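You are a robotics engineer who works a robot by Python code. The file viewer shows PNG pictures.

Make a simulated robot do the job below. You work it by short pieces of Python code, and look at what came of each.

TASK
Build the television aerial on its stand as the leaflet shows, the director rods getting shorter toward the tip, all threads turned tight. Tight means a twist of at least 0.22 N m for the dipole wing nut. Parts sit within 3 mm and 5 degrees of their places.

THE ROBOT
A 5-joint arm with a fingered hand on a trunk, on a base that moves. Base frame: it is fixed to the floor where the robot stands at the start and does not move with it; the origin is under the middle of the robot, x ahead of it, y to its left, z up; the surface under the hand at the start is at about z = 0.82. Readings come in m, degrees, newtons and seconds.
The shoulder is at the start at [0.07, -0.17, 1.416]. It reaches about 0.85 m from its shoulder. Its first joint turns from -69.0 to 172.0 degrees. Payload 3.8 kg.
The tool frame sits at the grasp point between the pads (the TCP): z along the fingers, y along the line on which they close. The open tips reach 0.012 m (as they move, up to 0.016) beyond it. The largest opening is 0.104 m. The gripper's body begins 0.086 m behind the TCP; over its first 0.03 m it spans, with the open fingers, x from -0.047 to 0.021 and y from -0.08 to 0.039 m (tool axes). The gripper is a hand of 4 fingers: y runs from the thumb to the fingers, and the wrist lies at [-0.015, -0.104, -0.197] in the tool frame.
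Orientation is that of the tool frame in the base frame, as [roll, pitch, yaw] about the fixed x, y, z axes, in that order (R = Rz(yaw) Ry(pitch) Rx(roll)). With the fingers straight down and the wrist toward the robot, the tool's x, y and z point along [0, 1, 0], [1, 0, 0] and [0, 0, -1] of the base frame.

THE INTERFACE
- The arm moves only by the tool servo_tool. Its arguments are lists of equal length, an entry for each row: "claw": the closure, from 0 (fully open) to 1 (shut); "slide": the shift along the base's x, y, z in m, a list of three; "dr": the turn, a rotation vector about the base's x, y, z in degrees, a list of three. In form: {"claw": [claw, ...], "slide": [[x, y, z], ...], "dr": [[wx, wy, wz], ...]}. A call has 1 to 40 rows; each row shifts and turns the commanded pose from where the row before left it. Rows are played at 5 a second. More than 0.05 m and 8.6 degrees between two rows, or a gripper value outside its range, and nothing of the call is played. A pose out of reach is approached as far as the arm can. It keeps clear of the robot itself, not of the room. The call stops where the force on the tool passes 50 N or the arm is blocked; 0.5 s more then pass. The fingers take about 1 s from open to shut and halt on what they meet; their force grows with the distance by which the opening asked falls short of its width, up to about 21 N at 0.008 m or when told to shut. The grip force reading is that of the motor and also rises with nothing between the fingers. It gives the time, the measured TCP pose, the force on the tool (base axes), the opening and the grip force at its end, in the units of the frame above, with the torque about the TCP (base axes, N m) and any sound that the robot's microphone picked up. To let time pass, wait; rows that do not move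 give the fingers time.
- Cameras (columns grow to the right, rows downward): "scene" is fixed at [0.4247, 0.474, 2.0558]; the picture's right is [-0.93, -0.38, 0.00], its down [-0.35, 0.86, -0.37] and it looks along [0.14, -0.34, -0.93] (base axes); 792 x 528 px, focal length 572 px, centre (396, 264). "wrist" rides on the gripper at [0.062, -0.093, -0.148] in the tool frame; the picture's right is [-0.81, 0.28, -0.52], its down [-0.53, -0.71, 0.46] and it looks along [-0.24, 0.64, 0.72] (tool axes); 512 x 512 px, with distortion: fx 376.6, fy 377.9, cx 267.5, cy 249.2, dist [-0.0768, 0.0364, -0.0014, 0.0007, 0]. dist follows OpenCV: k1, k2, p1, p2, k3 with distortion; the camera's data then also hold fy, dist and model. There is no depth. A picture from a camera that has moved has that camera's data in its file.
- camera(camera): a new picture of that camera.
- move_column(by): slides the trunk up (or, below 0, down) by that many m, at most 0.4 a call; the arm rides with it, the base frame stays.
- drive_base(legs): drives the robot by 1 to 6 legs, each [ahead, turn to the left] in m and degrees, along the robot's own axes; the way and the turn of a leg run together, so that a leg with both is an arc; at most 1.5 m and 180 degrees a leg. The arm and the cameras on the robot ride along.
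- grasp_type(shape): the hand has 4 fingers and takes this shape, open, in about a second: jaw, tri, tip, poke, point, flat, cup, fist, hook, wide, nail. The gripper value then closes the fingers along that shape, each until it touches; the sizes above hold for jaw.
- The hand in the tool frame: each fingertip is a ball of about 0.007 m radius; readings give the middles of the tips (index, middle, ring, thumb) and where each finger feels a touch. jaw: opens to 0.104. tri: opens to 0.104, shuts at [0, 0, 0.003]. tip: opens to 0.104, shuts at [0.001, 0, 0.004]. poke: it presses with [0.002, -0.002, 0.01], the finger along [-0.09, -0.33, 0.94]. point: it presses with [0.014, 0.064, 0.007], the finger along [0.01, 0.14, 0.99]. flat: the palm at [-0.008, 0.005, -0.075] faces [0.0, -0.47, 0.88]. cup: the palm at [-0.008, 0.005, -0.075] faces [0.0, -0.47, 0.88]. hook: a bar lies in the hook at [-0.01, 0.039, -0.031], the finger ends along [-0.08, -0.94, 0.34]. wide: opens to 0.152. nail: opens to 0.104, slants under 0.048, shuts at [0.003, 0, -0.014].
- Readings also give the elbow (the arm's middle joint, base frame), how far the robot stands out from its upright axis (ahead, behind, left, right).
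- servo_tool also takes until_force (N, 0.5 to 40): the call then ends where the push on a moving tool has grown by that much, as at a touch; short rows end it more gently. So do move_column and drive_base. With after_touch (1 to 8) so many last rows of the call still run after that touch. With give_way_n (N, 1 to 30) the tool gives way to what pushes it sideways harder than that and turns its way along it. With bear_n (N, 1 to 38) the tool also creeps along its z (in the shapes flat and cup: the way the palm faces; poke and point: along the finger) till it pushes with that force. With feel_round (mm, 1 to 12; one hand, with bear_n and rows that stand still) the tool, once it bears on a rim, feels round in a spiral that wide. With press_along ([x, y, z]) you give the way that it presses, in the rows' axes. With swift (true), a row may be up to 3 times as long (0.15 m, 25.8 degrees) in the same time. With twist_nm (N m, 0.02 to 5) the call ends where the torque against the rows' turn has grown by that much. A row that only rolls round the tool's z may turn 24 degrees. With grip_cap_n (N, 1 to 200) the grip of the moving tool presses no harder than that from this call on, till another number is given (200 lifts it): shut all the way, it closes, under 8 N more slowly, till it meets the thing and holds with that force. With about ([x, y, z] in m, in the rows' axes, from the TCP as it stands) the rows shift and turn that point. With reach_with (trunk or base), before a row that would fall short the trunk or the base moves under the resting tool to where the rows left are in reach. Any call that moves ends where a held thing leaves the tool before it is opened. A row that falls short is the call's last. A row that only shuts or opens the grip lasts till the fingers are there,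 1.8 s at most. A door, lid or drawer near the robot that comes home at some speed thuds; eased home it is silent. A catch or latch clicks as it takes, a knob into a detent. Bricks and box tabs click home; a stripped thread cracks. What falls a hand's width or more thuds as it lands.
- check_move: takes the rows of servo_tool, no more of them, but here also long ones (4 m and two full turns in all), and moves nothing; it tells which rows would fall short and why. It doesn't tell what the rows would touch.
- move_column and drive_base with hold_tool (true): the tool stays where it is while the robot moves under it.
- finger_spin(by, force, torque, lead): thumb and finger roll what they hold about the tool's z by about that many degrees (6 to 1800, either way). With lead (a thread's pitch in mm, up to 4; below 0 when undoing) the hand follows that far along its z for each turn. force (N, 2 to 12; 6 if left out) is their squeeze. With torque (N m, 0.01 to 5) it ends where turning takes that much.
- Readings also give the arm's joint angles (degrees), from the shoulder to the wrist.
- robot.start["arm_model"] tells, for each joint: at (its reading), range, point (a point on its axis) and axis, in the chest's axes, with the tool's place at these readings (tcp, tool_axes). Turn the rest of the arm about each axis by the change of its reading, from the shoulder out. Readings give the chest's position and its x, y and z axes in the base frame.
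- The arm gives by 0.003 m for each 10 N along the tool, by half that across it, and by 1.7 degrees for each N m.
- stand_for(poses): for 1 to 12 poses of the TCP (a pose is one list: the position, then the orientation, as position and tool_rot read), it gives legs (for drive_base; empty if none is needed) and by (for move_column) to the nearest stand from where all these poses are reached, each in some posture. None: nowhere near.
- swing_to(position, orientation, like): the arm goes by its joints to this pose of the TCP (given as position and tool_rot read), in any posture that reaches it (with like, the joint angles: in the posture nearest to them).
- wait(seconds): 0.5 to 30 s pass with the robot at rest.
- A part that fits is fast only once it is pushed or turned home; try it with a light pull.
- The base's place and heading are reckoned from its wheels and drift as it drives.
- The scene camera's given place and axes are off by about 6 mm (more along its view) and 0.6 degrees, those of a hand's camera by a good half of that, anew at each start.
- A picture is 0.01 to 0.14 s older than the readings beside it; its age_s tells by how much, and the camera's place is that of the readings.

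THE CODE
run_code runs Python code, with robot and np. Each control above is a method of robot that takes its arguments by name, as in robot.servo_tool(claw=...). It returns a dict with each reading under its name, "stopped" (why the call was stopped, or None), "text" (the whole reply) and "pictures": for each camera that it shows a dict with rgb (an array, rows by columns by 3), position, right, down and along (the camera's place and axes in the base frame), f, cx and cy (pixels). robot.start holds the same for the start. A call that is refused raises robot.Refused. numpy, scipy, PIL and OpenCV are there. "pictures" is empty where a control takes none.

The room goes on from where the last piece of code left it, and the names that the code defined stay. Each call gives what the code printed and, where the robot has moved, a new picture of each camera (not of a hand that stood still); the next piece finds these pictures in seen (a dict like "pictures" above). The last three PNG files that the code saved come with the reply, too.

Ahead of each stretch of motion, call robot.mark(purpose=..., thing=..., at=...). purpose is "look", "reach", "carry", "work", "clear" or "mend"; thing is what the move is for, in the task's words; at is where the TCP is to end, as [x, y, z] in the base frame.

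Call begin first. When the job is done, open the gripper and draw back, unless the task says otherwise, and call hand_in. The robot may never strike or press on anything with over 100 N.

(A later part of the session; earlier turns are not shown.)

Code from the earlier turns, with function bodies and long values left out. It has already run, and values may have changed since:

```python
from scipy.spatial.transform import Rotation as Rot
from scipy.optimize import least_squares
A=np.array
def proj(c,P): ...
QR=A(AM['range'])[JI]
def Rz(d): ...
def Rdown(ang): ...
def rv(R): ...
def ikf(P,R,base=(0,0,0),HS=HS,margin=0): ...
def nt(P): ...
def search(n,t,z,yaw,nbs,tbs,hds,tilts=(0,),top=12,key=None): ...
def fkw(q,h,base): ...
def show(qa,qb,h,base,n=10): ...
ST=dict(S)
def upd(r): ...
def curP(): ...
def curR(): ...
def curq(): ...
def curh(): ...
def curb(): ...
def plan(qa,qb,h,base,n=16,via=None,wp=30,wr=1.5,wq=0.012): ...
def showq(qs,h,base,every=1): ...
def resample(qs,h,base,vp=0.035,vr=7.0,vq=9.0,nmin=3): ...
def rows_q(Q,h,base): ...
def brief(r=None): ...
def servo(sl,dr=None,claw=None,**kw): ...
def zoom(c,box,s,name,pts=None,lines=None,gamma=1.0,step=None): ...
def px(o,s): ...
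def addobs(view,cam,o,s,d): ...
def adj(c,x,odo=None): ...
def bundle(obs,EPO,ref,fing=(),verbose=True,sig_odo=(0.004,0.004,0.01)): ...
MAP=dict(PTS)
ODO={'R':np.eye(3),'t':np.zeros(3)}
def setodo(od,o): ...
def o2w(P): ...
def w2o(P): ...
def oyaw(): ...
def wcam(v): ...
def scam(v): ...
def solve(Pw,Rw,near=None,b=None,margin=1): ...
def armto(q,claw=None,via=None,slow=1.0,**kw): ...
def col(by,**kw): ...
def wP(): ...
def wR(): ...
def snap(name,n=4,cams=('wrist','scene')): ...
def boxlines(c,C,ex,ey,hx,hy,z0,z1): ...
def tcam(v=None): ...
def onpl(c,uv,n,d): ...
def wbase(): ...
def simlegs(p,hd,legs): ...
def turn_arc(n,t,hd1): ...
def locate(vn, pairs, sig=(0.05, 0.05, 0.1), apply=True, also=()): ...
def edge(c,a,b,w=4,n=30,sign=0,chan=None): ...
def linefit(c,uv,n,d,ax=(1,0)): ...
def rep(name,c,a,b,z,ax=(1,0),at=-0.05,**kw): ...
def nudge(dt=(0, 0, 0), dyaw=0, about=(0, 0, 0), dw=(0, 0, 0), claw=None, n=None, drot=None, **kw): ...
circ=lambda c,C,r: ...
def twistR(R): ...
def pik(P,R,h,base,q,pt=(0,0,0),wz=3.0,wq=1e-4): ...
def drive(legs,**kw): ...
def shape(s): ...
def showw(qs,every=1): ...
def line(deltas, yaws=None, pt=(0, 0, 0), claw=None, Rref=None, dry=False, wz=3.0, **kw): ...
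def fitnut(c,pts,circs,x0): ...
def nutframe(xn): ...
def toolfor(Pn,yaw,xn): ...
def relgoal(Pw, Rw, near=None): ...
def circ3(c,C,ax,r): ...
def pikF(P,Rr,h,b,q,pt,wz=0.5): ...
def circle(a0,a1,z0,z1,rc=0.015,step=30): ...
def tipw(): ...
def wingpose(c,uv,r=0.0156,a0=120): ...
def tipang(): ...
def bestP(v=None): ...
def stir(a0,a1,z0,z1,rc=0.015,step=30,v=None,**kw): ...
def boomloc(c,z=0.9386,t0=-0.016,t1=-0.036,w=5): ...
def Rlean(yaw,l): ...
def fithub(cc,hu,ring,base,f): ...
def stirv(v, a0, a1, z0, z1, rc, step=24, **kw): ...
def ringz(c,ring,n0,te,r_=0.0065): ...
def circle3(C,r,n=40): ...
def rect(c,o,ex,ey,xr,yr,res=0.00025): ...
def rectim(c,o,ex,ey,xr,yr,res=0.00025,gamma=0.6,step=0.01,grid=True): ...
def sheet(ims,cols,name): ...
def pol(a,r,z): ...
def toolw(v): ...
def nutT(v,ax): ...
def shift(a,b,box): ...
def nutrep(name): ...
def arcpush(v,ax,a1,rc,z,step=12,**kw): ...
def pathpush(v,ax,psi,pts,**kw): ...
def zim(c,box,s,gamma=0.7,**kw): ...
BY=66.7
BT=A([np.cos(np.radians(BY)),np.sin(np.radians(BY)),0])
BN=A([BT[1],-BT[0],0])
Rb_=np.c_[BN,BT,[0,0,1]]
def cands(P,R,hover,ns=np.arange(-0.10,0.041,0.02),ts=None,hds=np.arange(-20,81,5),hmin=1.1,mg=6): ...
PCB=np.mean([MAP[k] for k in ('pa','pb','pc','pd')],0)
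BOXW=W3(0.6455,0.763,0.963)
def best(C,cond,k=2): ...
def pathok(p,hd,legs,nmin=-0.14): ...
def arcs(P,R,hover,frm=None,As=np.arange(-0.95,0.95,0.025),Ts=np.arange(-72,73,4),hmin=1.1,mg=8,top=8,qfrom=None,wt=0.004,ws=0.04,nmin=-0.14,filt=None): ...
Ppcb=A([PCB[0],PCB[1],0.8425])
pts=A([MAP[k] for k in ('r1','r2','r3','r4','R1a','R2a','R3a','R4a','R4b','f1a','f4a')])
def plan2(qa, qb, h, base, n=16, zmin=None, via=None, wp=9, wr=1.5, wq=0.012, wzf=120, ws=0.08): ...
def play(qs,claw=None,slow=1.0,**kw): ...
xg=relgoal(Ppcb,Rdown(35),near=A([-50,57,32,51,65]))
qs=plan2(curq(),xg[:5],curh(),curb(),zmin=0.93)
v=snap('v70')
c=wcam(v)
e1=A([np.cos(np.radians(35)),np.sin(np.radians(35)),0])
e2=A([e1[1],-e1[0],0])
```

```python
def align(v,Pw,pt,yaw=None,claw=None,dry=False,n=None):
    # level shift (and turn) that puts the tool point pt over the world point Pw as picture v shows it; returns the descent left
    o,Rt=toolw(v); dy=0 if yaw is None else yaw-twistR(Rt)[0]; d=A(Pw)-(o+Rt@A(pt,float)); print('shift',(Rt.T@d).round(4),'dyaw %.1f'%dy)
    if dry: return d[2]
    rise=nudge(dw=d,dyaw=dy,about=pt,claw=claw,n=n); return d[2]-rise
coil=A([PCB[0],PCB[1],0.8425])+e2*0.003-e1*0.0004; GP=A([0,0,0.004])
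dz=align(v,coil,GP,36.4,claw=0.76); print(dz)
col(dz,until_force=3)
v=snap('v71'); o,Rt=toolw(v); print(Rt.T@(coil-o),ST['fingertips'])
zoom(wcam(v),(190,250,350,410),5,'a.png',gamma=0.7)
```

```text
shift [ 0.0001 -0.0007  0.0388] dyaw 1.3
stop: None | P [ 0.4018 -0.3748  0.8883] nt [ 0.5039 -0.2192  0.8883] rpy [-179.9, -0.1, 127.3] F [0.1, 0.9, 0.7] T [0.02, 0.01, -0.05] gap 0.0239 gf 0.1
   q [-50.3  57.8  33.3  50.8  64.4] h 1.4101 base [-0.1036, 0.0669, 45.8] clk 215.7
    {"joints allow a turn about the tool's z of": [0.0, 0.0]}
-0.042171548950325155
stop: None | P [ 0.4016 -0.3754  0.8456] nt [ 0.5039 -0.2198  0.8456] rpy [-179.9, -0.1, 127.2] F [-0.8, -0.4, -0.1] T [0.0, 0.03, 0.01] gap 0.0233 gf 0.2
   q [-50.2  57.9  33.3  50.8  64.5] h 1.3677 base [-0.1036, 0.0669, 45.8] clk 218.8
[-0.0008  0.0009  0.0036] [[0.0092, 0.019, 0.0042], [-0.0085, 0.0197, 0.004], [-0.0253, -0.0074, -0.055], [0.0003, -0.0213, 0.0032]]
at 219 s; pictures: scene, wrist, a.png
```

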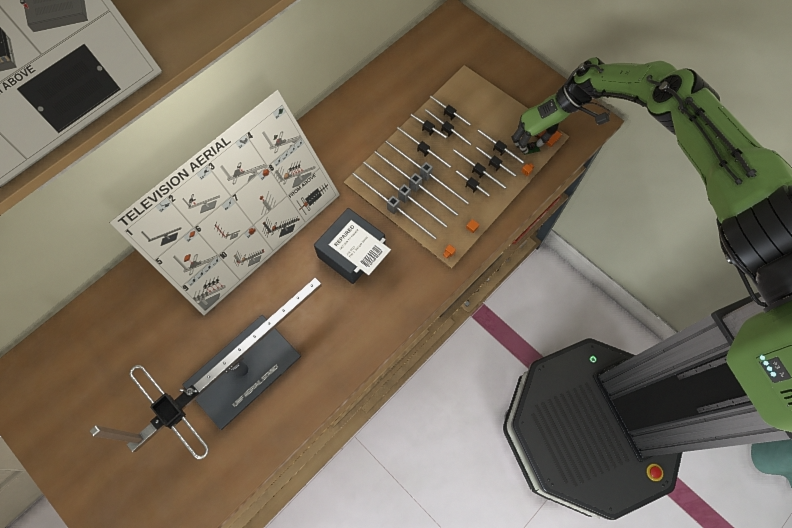

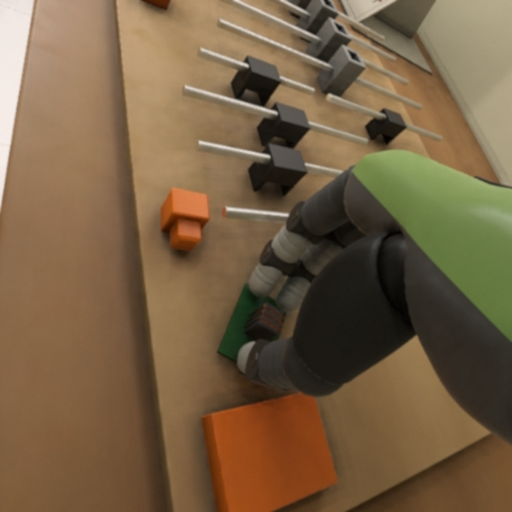

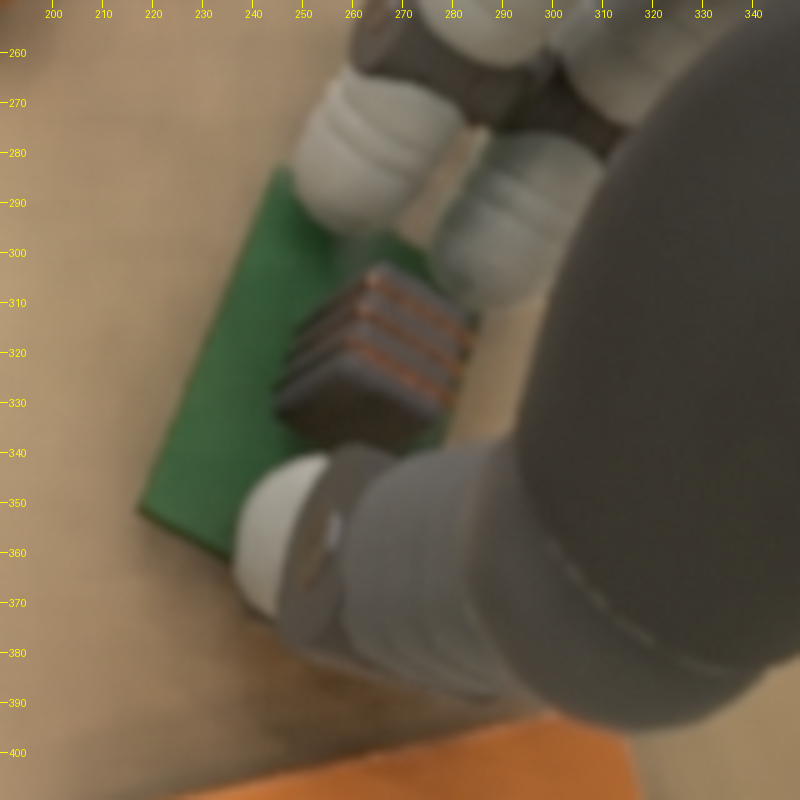

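```python
r=servo([[0,0,0]],None,1.0,grip_cap_n=8); print(r['fingertips'],r.get('touch'))
robot.mark(purpose='carry',thing='balun board',at=[float(z) for z in BOXW+[0,0,0.012]])
r=col(1.484-curh()); print(r['fingertips'],r.get('touch'))
v=snap('v72'); tc=tcam(v)
sheet([rectim(tc,[0,0,z],[-1,0,0],[0,-1,0],(-0.035,0.035),(-0.035,0.035),0.0001,gamma=0.7) for z in (0.0145,-0.001)],2,'a.png')
```

```text
stop: None | P [ 0.4015 -0.3752  0.8457] nt [ 0.5037 -0.2197  0.8457] rpy [-179.9, -0.1, 127.2] F [0.3, 0.6, 0.1] T [0.01, -0.02, 0.04] gap 0.0089 gf 5.8
   q [-50.2  57.8  33.3  50.8  64.5] h 1.3679 base [-0.1036, 0.0669, 45.8] clk 220.3
    {'mean force': [0.01, -0.02, 0.26], 'touch': [[0.0038, 0.0083, 0.0032], [-0.0079, 0.0078, 0.004], None, [-0.0002, -0.0034, 0.0032]], "joints allow a turn about the tool's z of": [0.0, 0.0]}
[[0.0098, 0.0106, 0.0043], [-0.0084, 0.0133, 0.0041], [-0.0245, -0.0071, -0.061], [0.0011, -0.009, 0.0032]] [[0.0038, 0.0083, 0.0032], [-0.0079, 0.0078, 0.004], None, [-0.0002, -0.0034, 0.0032]]
stop: None | P [ 0.4014 -0.3766  0.9606] nt [ 0.5041 -0.221   0.9606] rpy [-179.9, -0.1, 127.3] F [-1.1, -0.1, -0.1] T [-0.01, 0.01, -0.01] gap 0.0082 gf 5.5
   q [-50.2  57.8  33.3  50.8  64.5] h 1.4852 base [-0.1036, 0.0669, 45.8] clk 222.2
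    {'touch': [[0.0029, 0.0086, 0.004], [-0.0079, 0.0079, 0.0039], None, [-0.0015, -0.0053, 0.0029]]}
[[0.0085, 0.0099, 0.0035], [-0.0084, 0.0133, 0.0041], [-0.0249, -0.0051, -0.0649], [-0.0011, -0.0104, 0.0029]] [[0.0029, 0.0086, 0.004], [-0.0079, 0.0079, 0.0039], None, [-0.0015, -0.0053, 0.0029]]
at 222 s; pictures: scene, wrist, a.png
```

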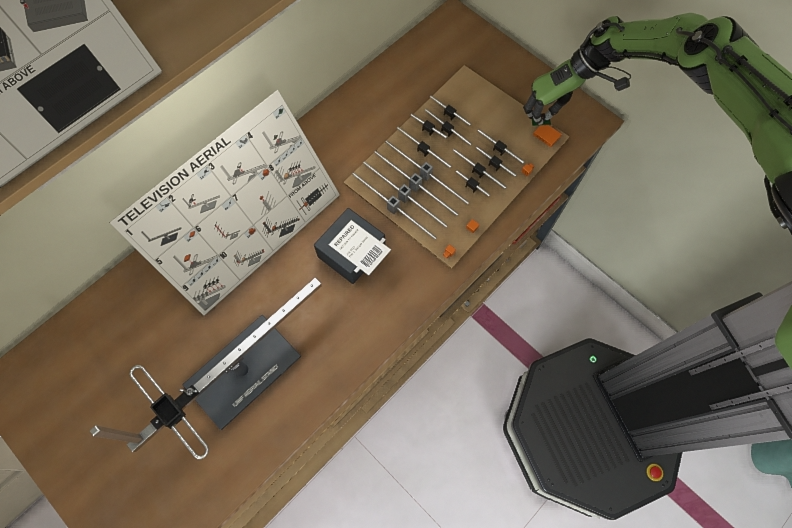

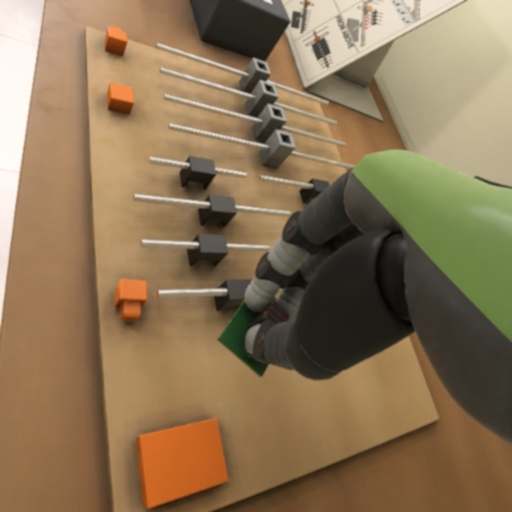

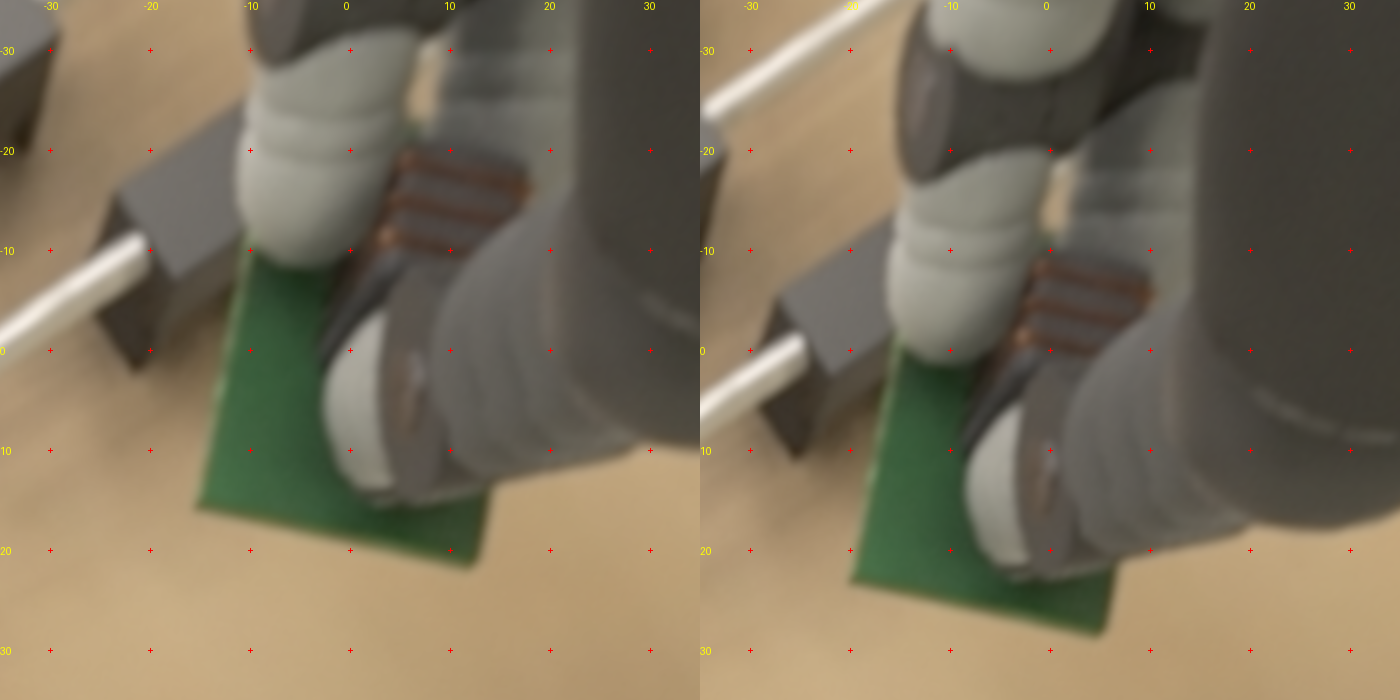

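```python
Rbox=Rdown(BY-90+11.8); PCt=A([-0.0028,0.0018,0.016]); Pbox=BOXW+[0,0,-0.006]-Rbox@PCt
O2=arcs(Pbox,Rbox,0.035,As=np.arange(0.2,0.7,0.01),Ts=np.arange(-6,41,2),hmin=1.3,top=10,nmin=-0.2)
```

```text
cost a turn | n t hd | q h | dh dq marg 35
[0.59, 0.28, 24.0, -0.05, 0.3, 68.95, 41.24, 41.72, 23.33, -50.18, 56.19, 1.44, 1.83, 4.09, 21.33]
[0.6, 0.27, 24.0, -0.05, 0.29, 68.95, 42.79, 42.24, 25.17, -53.17, 55.04, 1.42, 2.08, 4.32, 23.17]
[0.6, 0.28, 22.0, -0.04, 0.29, 66.95, 39.41, 40.36, 31.83, -56.29, 56.27, 1.42, 1.86, 4.52, 29.83]
[0.61, 0.3, 20.0, -0.03, 0.31, 64.95, 34.49, 38.39, 38.1, -57.75, 58.3, 1.44, 1.82, 4.32, 36.1]
[0.62, 0.29, 20.0, -0.03, 0.3, 64.95, 36.46, 38.85, 39.23, -60.41, 56.99, 1.42, 2.13, 4.74, 37.23]
[0.63, 0.31, 18.0, -0.02, 0.32, 62.95, 31.94, 37.21, 46.18, -62.78, 58.56, 1.43, 2.1, 4.53, 44.18]
[0.63, 0.26, 24.0, -0.05, 0.28, 68.95, 44.48, 42.85, 27.48, -56.72, 53.74, 1.39, 2.49, 4.99, 25.48]
[0.63, 0.27, 22.0, -0.04, 0.28, 66.95, 41.33, 40.95, 33.68, -59.6, 54.88, 1.4, 2.33, 5.17, 31.68]
[0.64, 0.33, 16.0, -0.01, 0.34, 60.95, 27.91, 35.95, 53.85, -66.18, 59.6, 1.44, 2.13, 4.47, 48.82]
[0.65, 0.3, 18.0, -0.03, 0.31, 62.95, 34.14, 37.63, 47.02, -65.36, 57.16, 1.41, 2.49, 5.08, 45.02]
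at 222 s; pictures: none, as the robot has not moved
```

```python
def goal_after(legs,Pw,Rw,near):
    p,hd=simlegs(*wbase(),legs); o=ikf(Pw,Rw,(p[0],p[1],hd),HS=np.arange(1.0,1.62,0.003),margin=2); return min(o,key=lambda z:np.abs(z[:5]-A(near)[:5]).max())
legs=[[0.31,18]]; xg=goal_after(legs,Pbox,Rbox,[32,37,46,-63,58]); print(xg)
qs=plan2(curq(),xg[:5],curh(),curb(),zmin=0.955); showw(qs,2)
r=play(qs); print(r['fingertips'],r.get('touch'))
```

```text
[ 31.9407  37.2125  46.1634 -62.7666  58.5557   1.4336]
[-50.  58.  33.  51.  64.] tcp [ 0.509 -0.232  0.963] yaw 36 lean 0 knuckle [ 0.537 -0.191  1.003] cam [ 0.406 -0.275  1.111]
[-52.  62.  46.  36.  75.] tcp [ 0.532 -0.173  0.956] yaw 31 lean 2 knuckle [ 0.566 -0.135  0.995] cam [ 0.431 -0.203  1.109]
[-52.  66.  58.  19.  83.] tcp [ 0.551 -0.112  0.955] yaw 24 lean 2 knuckle [ 0.589 -0.077  0.993] cam [ 0.446 -0.129  1.107]
[-47.  66.  68.   2.  88.] tcp [ 0.567 -0.053  0.955] yaw 16 lean 2 knuckle [ 0.607 -0.024  0.996] cam [ 0.451 -0.056  1.1  ]
[-38.  62.  74. -16.  88.] tcp [0.582 0.005 0.957] yaw 5 lean 7 knuckle [0.623 0.024 1.003] cam [0.455 0.017 1.091]
[-23.  54.  76. -33.  84.] tcp [0.601 0.062 0.96 ] yaw -7 lean 12 knuckle [0.641 0.071 1.009] cam [0.469 0.097 1.086]
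[ -5.  46.  71. -47.  76.] tcp [0.621 0.122 0.965] yaw -18 lean 11 knuckle [0.662 0.123 1.014] cam [0.5   0.18  1.094]
[ 13.  40.  60. -57.  67.] tcp [0.642 0.183 0.984] yaw -26 lean 6 knuckle [0.687 0.178 1.03 ] cam [0.541 0.256 1.121]
[ 32.  37.  46. -63.  59.] tcp [0.66  0.242 1.025] yaw -30 lean 0 knuckle [0.709 0.233 1.065] cam [0.579 0.319 1.173]
stop: None | P [0.6974 0.0255 1.0242] nt [0.6489 0.2568 1.0242] rpy [-179.8, -0.1, 61.2] F [-0.4, 0.5, -0.2] T [-0.02, 0.01, -0.01] gap 0.0082 gf 5.6
   q [ 32.4  37.1  45.4 -62.3  58.4] h 1.4859 base [-0.1036, 0.0669, 45.8] clk 226.3
    {'touch': [[0.003, 0.0084, 0.0046], [-0.0079, 0.0085, 0.0028], None, [-0.0019, -0.0046, 0.0027]], "joints allow a turn about the tool's z of": [0.0, 0.0]}
[[0.0089, 0.0102, 0.0033], [-0.0084, 0.0133, 0.0041], [-0.0249, -0.0051, -0.0649], [-0.0011, -0.0104, 0.0029]] [[0.003, 0.0084, 0.0046], [-0.0079, 0.0085, 0.0028], None, [-0.0019, -0.0046, 0.0027]]
at 226 s; pictures: scene, wrist
```

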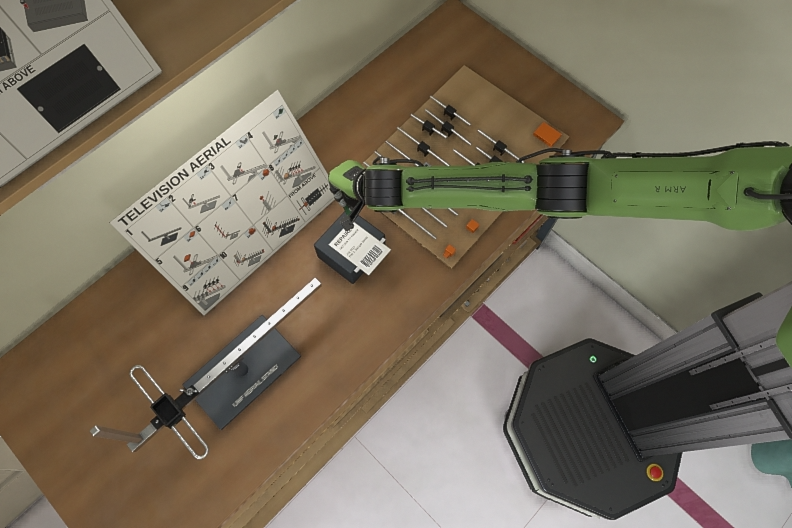

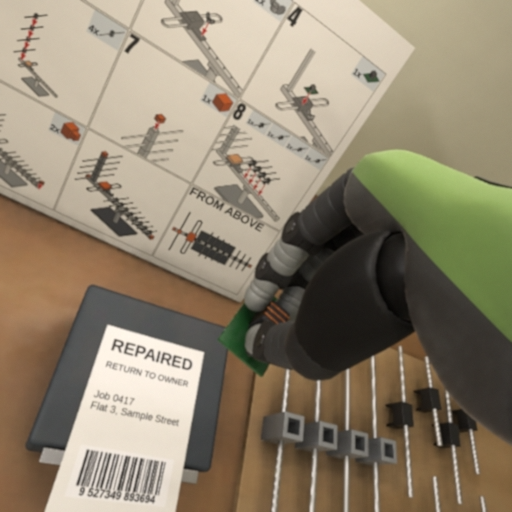

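```python
v=snap('v73'); zoom(v['wrist'],(0,0,420,300),3.5,'b.png',gamma=1.3,step=1000)
r=drive(legs); print(r['fingertips'],r.get('touch'))
v=snap('v74'); c=wcam(v); tc=tcam(v)
sheet([rectim(c,BOXW,BN,-BT,(-0.05,0.05),(-0.05,0.05),0.000143,gamma=0.5),rectim(tc,[0,0,0.0145],[-1,0,0],[0,-1,0],(-0.035,0.035),(-0.035,0.035),0.0001,gamma=0.7)],2,'a.png')
```

```text
stop: None | P [0.8441 0.5481 1.0245] nt [0.6127 0.7984 1.0245] rpy [-180.0, -0.2, 80.7] F [0.5, 0.0, 0.2] T [0.02, -0.02, 0.01] gap 0.0082 gf 5.4
   q [ 32.3  37.2  45.4 -62.3  58.4] h 1.4863 base [0.0724, 0.323, 65.3] clk 228.5
    {'touch': [[0.0036, 0.0088, 0.0038], [-0.0078, 0.0078, 0.0035], None, [-0.002, -0.0044, 0.0027]]}
   base by wheels [-0.0261  0.3219] hd 64.4 | by command [-0.0233  0.3227] hd 62.9
[[0.0089, 0.0102, 0.0033], [-0.0084, 0.0133, 0.0041], [-0.0249, -0.0051, -0.0649], [-0.0011, -0.0104, 0.0029]] [[0.0036, 0.0088, 0.0038], [-0.0078, 0.0078, 0.0035], None, [-0.002, -0.0044, 0.0027]]
at 229 s; pictures: scene, wrist, b.png, a.png
```

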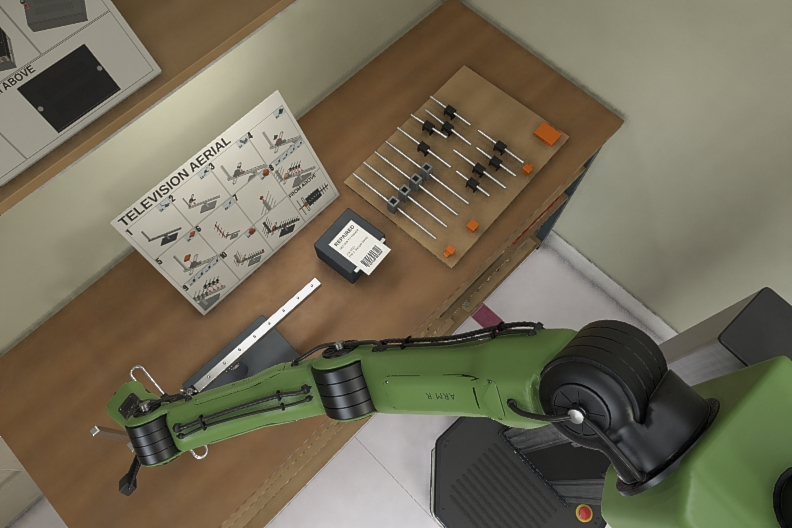

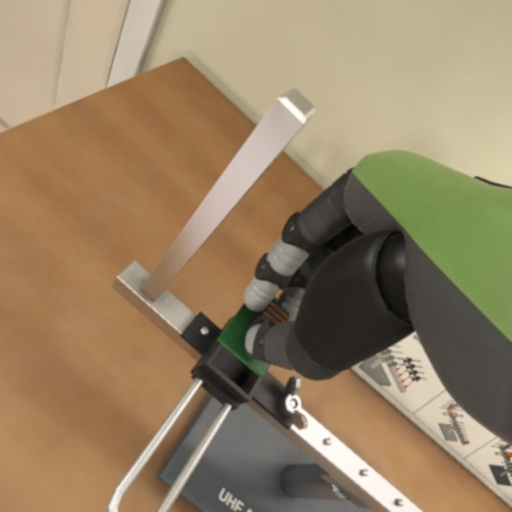

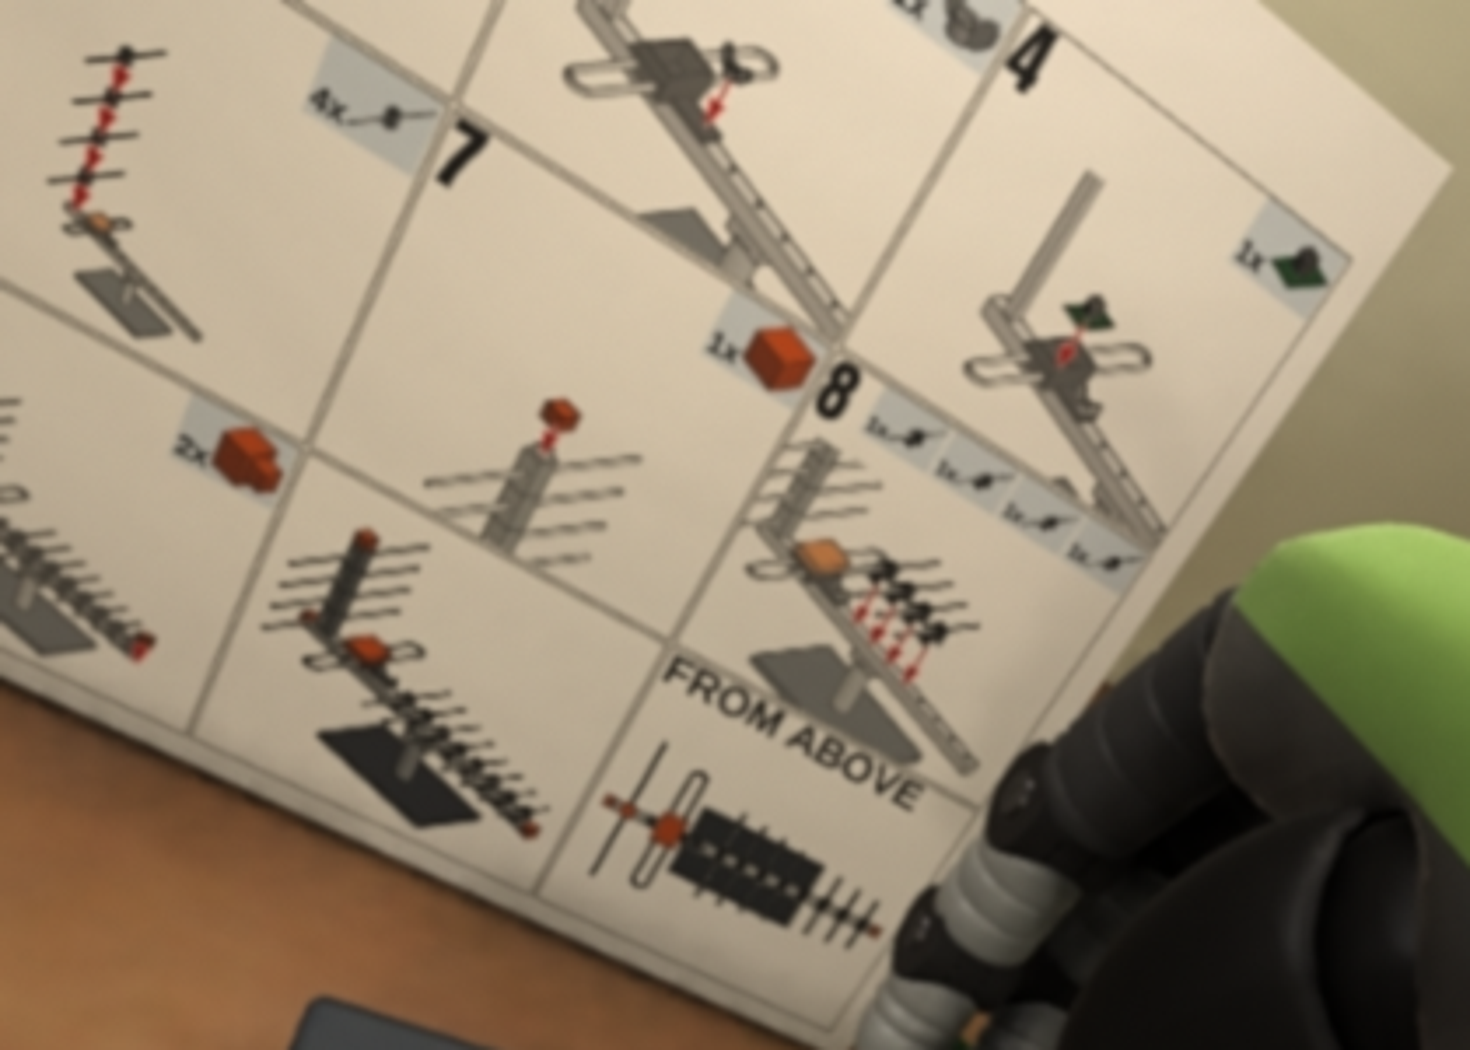

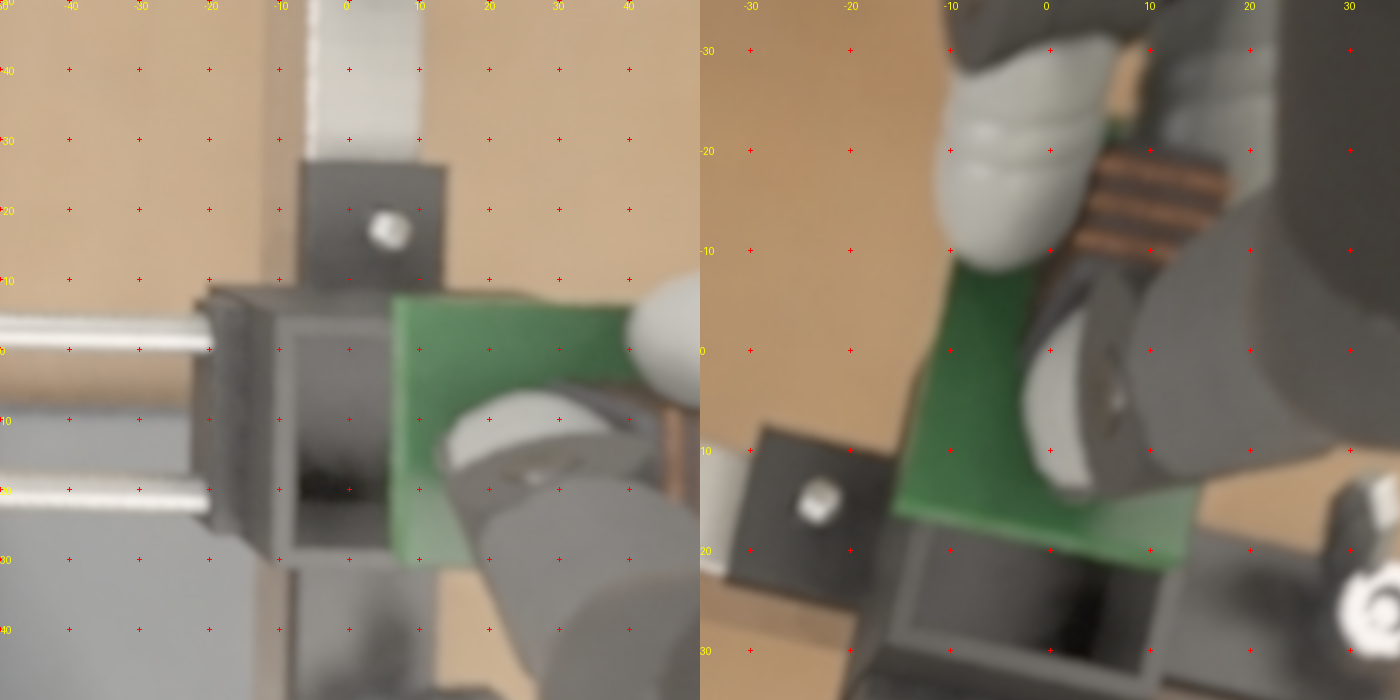

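```python
def reloc(v,seen_at,true_at,dyaw=0.0):
    # what the picture shows at seen_at, turned by dyaw, really stands at true_at
    Q=Rz(-dyaw); s=A(seen_at,float).copy(); t=A(true_at,float).copy(); s[2]=t[2]=0
    O=v['odo']; ODO['R']=Q@O['R']; ODO['t']=Q@(O['t']-s)+t; v['odo']=dict(ODO); print('base now',nt(wbase()[0])[:2].round(4),round(wbase()[1],2))
reloc(v,BOXW+BN*0.0143-BT*0.0132,BOXW,-0.8)
dz=align(v,BOXW,PCt,BY-90+11.8); print(dz)
col(dz+0.014)
v=snap('v75'); c=wcam(v); tc=tcam(v); o,Rt=toolw(v); print('pcb bottom rel box',(o+Rt@PCt-BOXW)@Rb_,twistR(Rt))
sheet([rectim(c,BOXW,BN,-BT,(-0.05,0.05),(-0.05,0.05),0.000143,gamma=0.5),rectim(tc,[0,0,0.0145],[-1,0,0],[0,-1,0],(-0.035,0.035),(-0.035,0.035),0.0001,gamma=0.7)],2,'a.png')
```

```text
base now [-0.0307  0.3273] 63.75
shift [-0.0178  0.0092  0.0479] dyaw -0.8
stop: None | P [0.8532 0.5296 1.002 ] nt [0.6275 0.784  1.002 ] rpy [-179.8, 0.0, 79.8] F [-0.2, 0.4, -0.7] T [0.01, 0.02, -0.01] gap 0.0082 gf 5.6
   q [ 32.8  37.5  38.8 -56.5  58.6] h 1.4862 base [0.0724, 0.3229, 65.3] clk 229.5
    {'touch': [[0.0038, 0.0084, 0.0039], [-0.0077, 0.008, 0.0034], None, [-0.0026, -0.0059, 0.0034]], "joints allow a turn about the tool's z of": [0.0, 0.0]}
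-0.025499918729628424
stop: None | P [0.8518 0.5295 0.9906] nt [0.6262 0.7835 0.9906] rpy [-179.8, 0.0, 79.8] F [-0.1, 0.0, 0.2] T [-0.01, 0.0, 0.01] gap 0.0082 gf 5.9
   q [ 32.8  37.5  38.8 -56.6  58.6] h 1.4744 base [0.0724, 0.3229, 65.3] clk 230.4
    {'touch': [[0.0029, 0.0088, 0.0036], [-0.0076, 0.0083, 0.0035], None, [-0.0017, -0.0051, 0.0025]]}
pcb bottom rel box [0.0021 0.0015 0.012 ] (np.float64(-11.559968048306605), np.float64(0.24524709831504596))
at 230 s; pictures: scene, wrist, a.png
```

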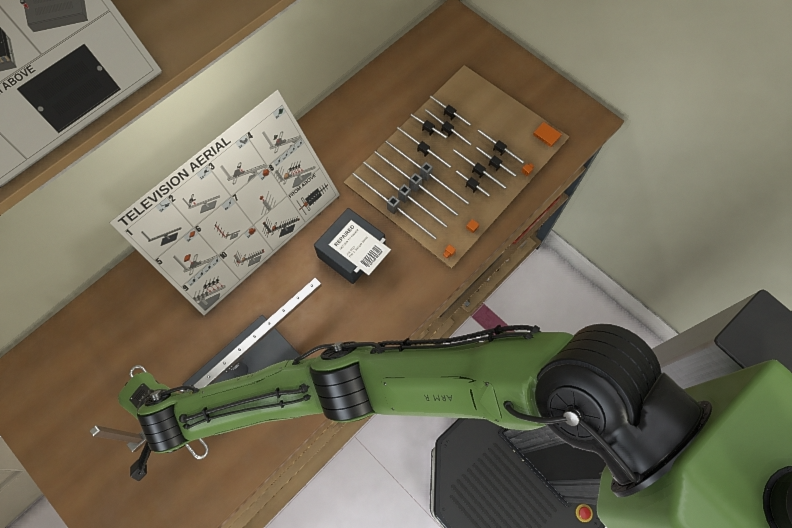

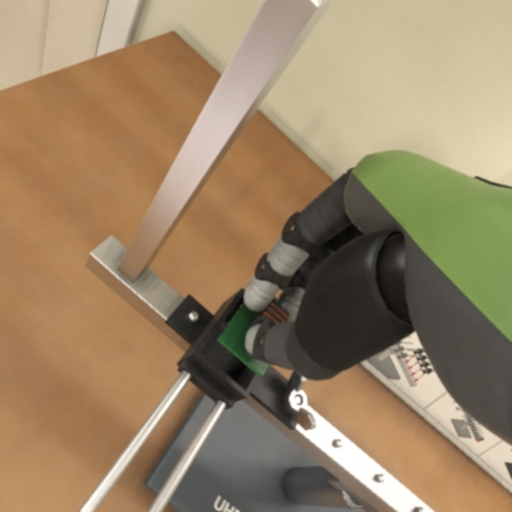

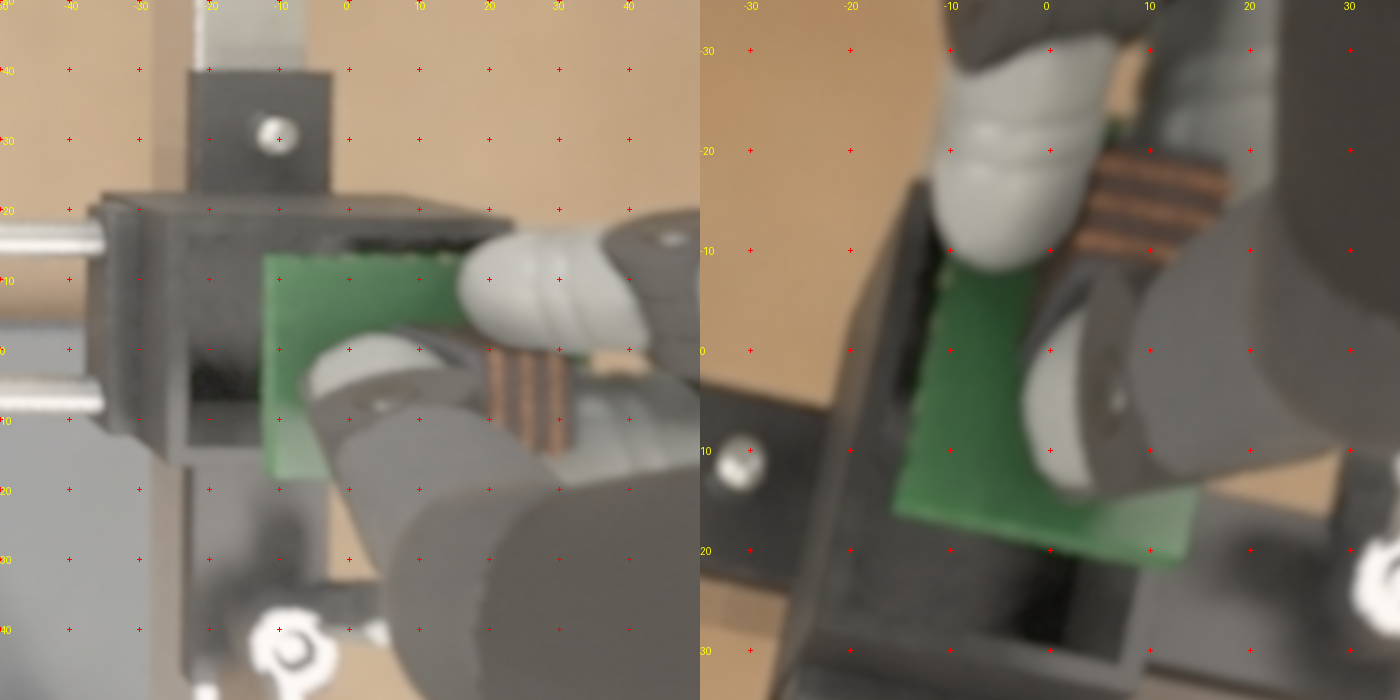

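```python
Bs=BOXW-BN*0.0012+BT*0.001
dz=align(v,Bs,PCt,None); print(dz)
col(dz+0.002,until_force=2)
v=snap('v76'); c=wcam(v); tc=tcam(v); o,Rt=toolw(v); print('pcb bottom rel box',(o+Rt@PCt-BOXW)@Rb_,twistR(Rt))
sheet([rectim(c,BOXW,BN,-BT,(-0.04,0.04),(-0.03,0.03),0.00008,gamma=0.5)],1,'a.png')
```

```text
shift [ 0.0001 -0.0033  0.012 ] dyaw 0.0
stop: None | P [0.847  0.531  0.9877] nt [0.6212 0.7833 0.9877] rpy [-179.9, 0.1, 79.8] F [-0.4, 0.4, -0.2] T [0.03, -0.01, 0.0] gap 0.0082 gf 5.5
   q [ 31.8  37.4  40.2 -57.2  59.2] h 1.4744 base [0.0724, 0.3229, 65.3] clk 231.0
    {'touch': [[0.0034, 0.009, 0.0036], [-0.0074, 0.0086, 0.0034], None, [-0.0025, -0.0047, 0.0033]], "joints allow a turn about the tool's z of": [0.0, 0.0]}
-0.010592459471345128
stop: None | P [0.8487 0.531  0.9805] nt [0.6228 0.7838 0.9805] rpy [-179.9, 0.1, 79.8] F [0.0, -0.9, -0.6] T [0.01, 0.0, 0.02] gap 0.0082 gf 5.7
   q [ 31.8  37.4  40.2 -57.3  59.2] h 1.4661 base [0.0724, 0.3229, 65.3] clk 232.2
    {'touch': [[0.0034, 0.0089, 0.0037], [-0.0076, 0.0078, 0.0032], None, [-0.0024, -0.0052, 0.0033]]}
pcb bottom rel box [-0.0007  0.0008  0.0011] (np.float64(-11.533871159623597), np.float64(0.18602711618655718))
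at 232 s; pictures: scene, wrist, a.png
```

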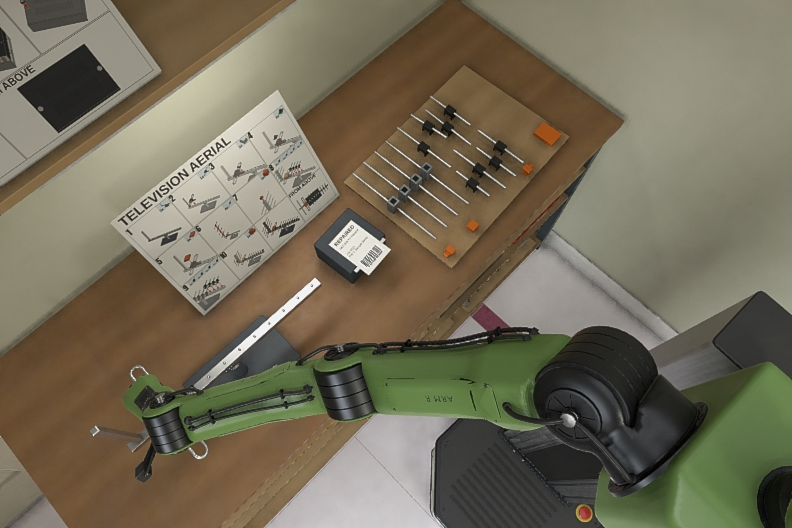

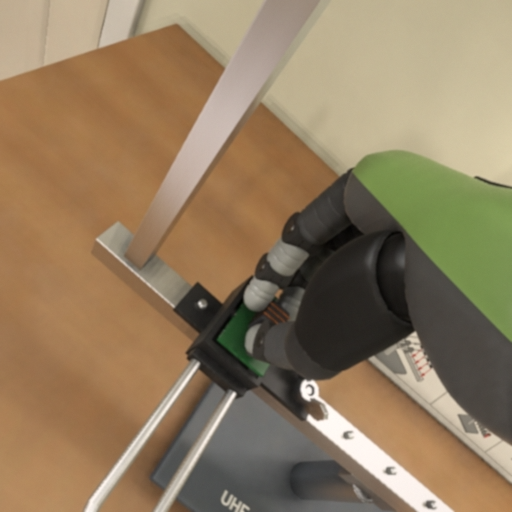

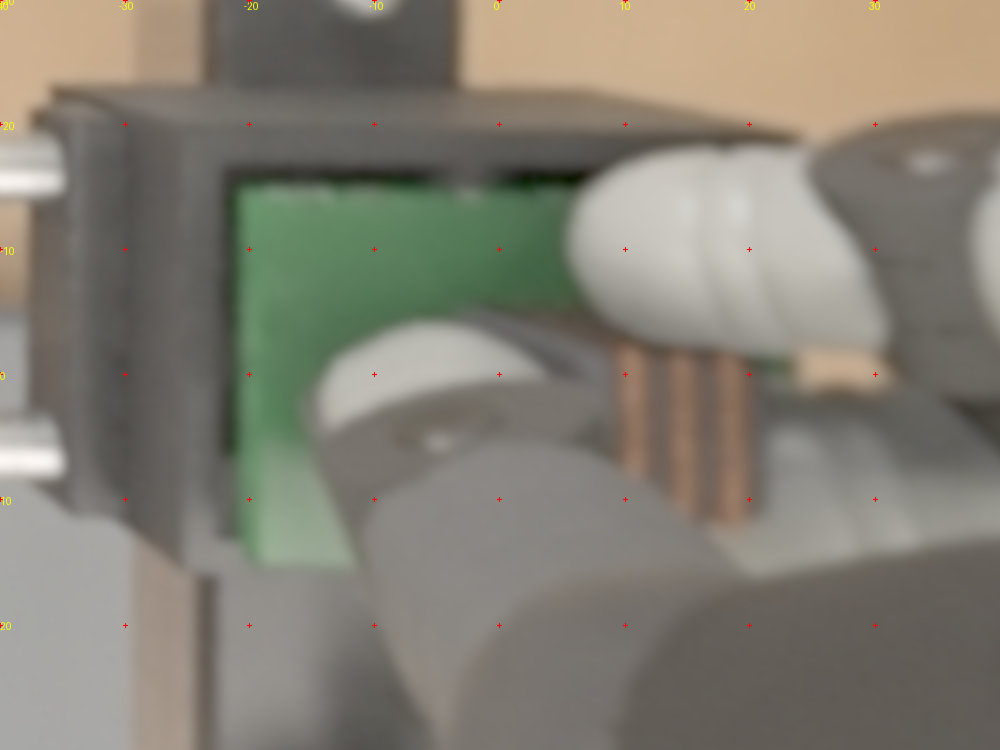

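```python
rise=nudge(dw=BN*0.0004+BT*0.0008,n=1)
r=col(-0.0105-rise,until_force=2)
v=snap('v77'); c=wcam(v); tc=tcam(v); o,Rt=toolw(v); print('pcb bottom rel box',(o+Rt@PCt-BOXW)@Rb_,twistR(Rt),r['fingertips'],r.get('touch'))
sheet([rectim(c,BOXW,BN,-BT,(-0.04,0.04),(-0.03,0.03),0.00008,gamma=0.5)],1,'a.png')
```

```text
stop: None | P [0.8497 0.5308 0.983 ] nt [0.6238 0.784  0.983 ] rpy [-179.9, 0.1, 79.8] F [-0.4, -0.4, -0.1] T [0.01, -0.03, -0.04] gap 0.0082 gf 5.7
   q [ 31.9  37.5  40.4 -57.5  59.1] h 1.4662 base [0.0724, 0.3229, 65.3] clk 232.7
    {'touch': [[0.0034, 0.0088, 0.0045], [-0.0083, 0.0076, 0.0036], None, [-0.0023, -0.0049, 0.003]], "joints allow a turn about the tool's z of": [0.0, 0.0]}
stop: the force on the tool changed by as much as was asked; the commanded pose is now the measured one | P [0.8491 0.5306 0.9751] nt [0.6233 0.7836 0.9751] rpy [-179.9, 0.0, 79.8] F [0.9, -0.3, 0.7] T [-0.01, -0.01, 0.03] gap 0.0085 gf 5.3
   q [ 31.9  37.4  40.2 -57.2  59.2] h 1.4602 base [0.0724, 0.3229, 65.3] clk 234.1
    {'touch': [[0.0075, 0.0097, 0.0065], [-0.0074, 0.0085, 0.0027], None, [-0.0016, -0.005, 0.0032]]}
pcb bottom rel box [-0.0006  0.0017 -0.0042] (np.float64(-11.500399010968307), np.float64(0.18156748104282697)) [[0.0083, 0.0094, 0.0027], [-0.0096, 0.0124, 0.0032], [-0.0249, -0.0051, -0.0649], [-0.0011, -0.0104, 0.0029]] [[0.0075, 0.0097, 0.0065], [-0.0074, 0.0085, 0.0027], None, [-0.0016, -0.005, 0.0032]]
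at 234 s; pictures: scene, wrist, a.png
```

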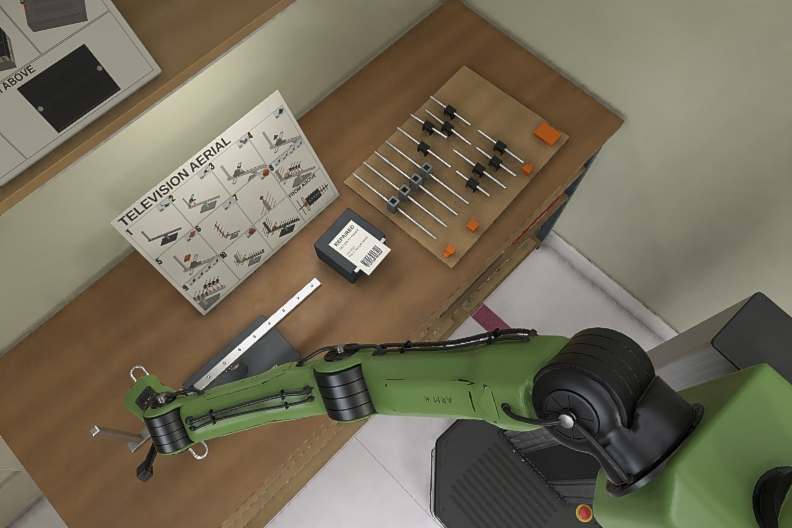

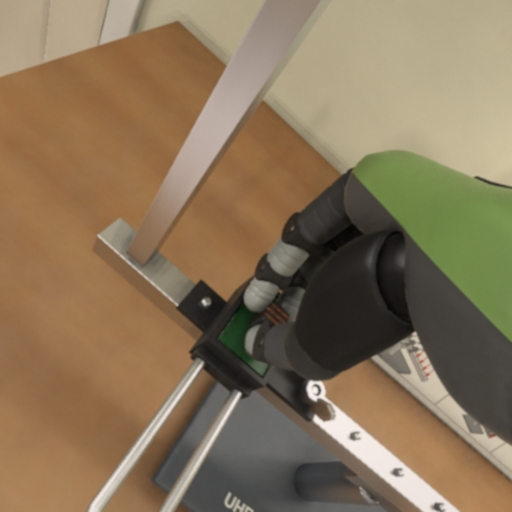

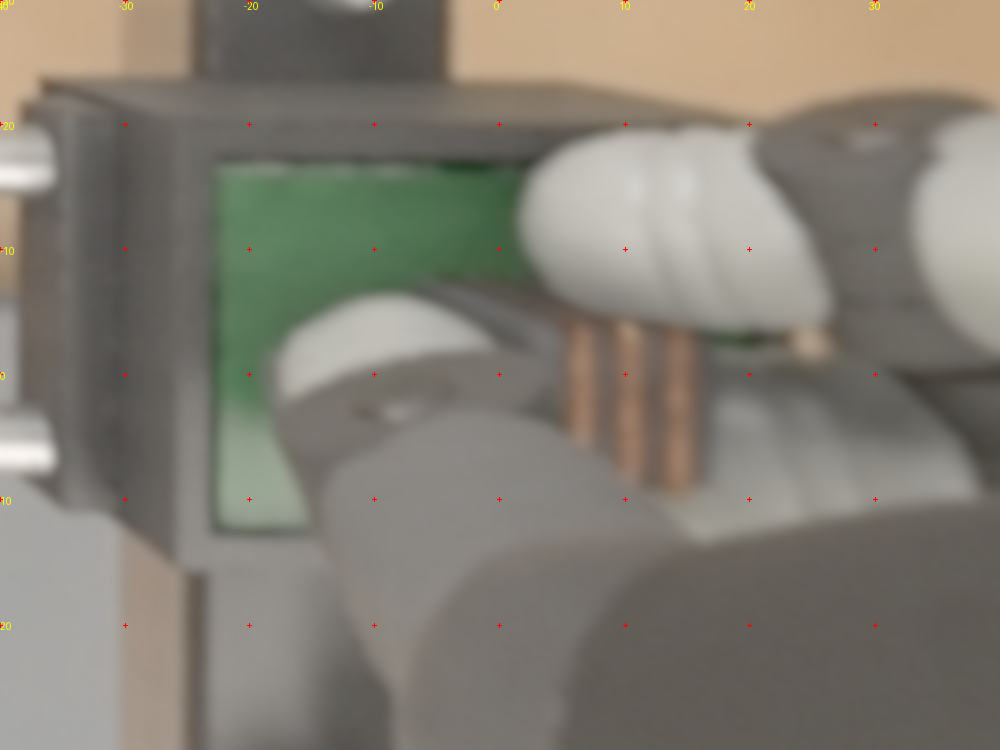

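```python
robot.mark(purpose='clear',thing='balun board',at=[float(z) for z in wP()+[0,0,0.025]])
r=servo([[0,0,0]],None,0.82); print(r['fingertips'],r.get('touch'),r.get('heard'))
r=col(1.486-curh())
v=snap('v78'); c=wcam(v)
sheet([rectim(c,BOXW+[0,0,z],BN,-BT,(-0.04,0.04),(-0.03,0.03),0.0001,gamma=0.5) for z in (0,-0.016)],2,'a.png')
```

```text
stop: None | P [0.8488 0.5305 0.9751] nt [0.623  0.7834 0.9751] rpy [-179.9, 0.0, 79.8] F [-0.6, -0.4, -0.1] T [-0.03, 0.0, -0.03] gap 0.0178 gf 0.1
   q [ 31.9  37.4  40.1 -57.2  59.2] h 1.4601 base [0.0724, 0.3229, 65.3] clk 235.1
    {'mean force': [0.07, 0.31, 0.1], "joints allow a turn about the tool's z of": [0.0, 0.0]}
[[0.0081, 0.0151, 0.0032], [-0.0089, 0.0155, 0.0032], [-0.0249, -0.0051, -0.0649], [-0.001, -0.0159, 0.003]] None None
stop: None | P [0.8501 0.5302 0.9995] nt [0.6244 0.7836 0.9995] rpy [-179.9, 0.1, 79.8] F [0.3, -0.5, -0.2] T [0.02, 0.01, 0.0] gap 0.0182 gf 0.0
   q [ 31.9  37.5  40.2 -57.3  59.1] h 1.4849 base [0.0724, 0.3229, 65.3] clk 236.1
at 236 s; pictures: scene, wrist, a.png
```

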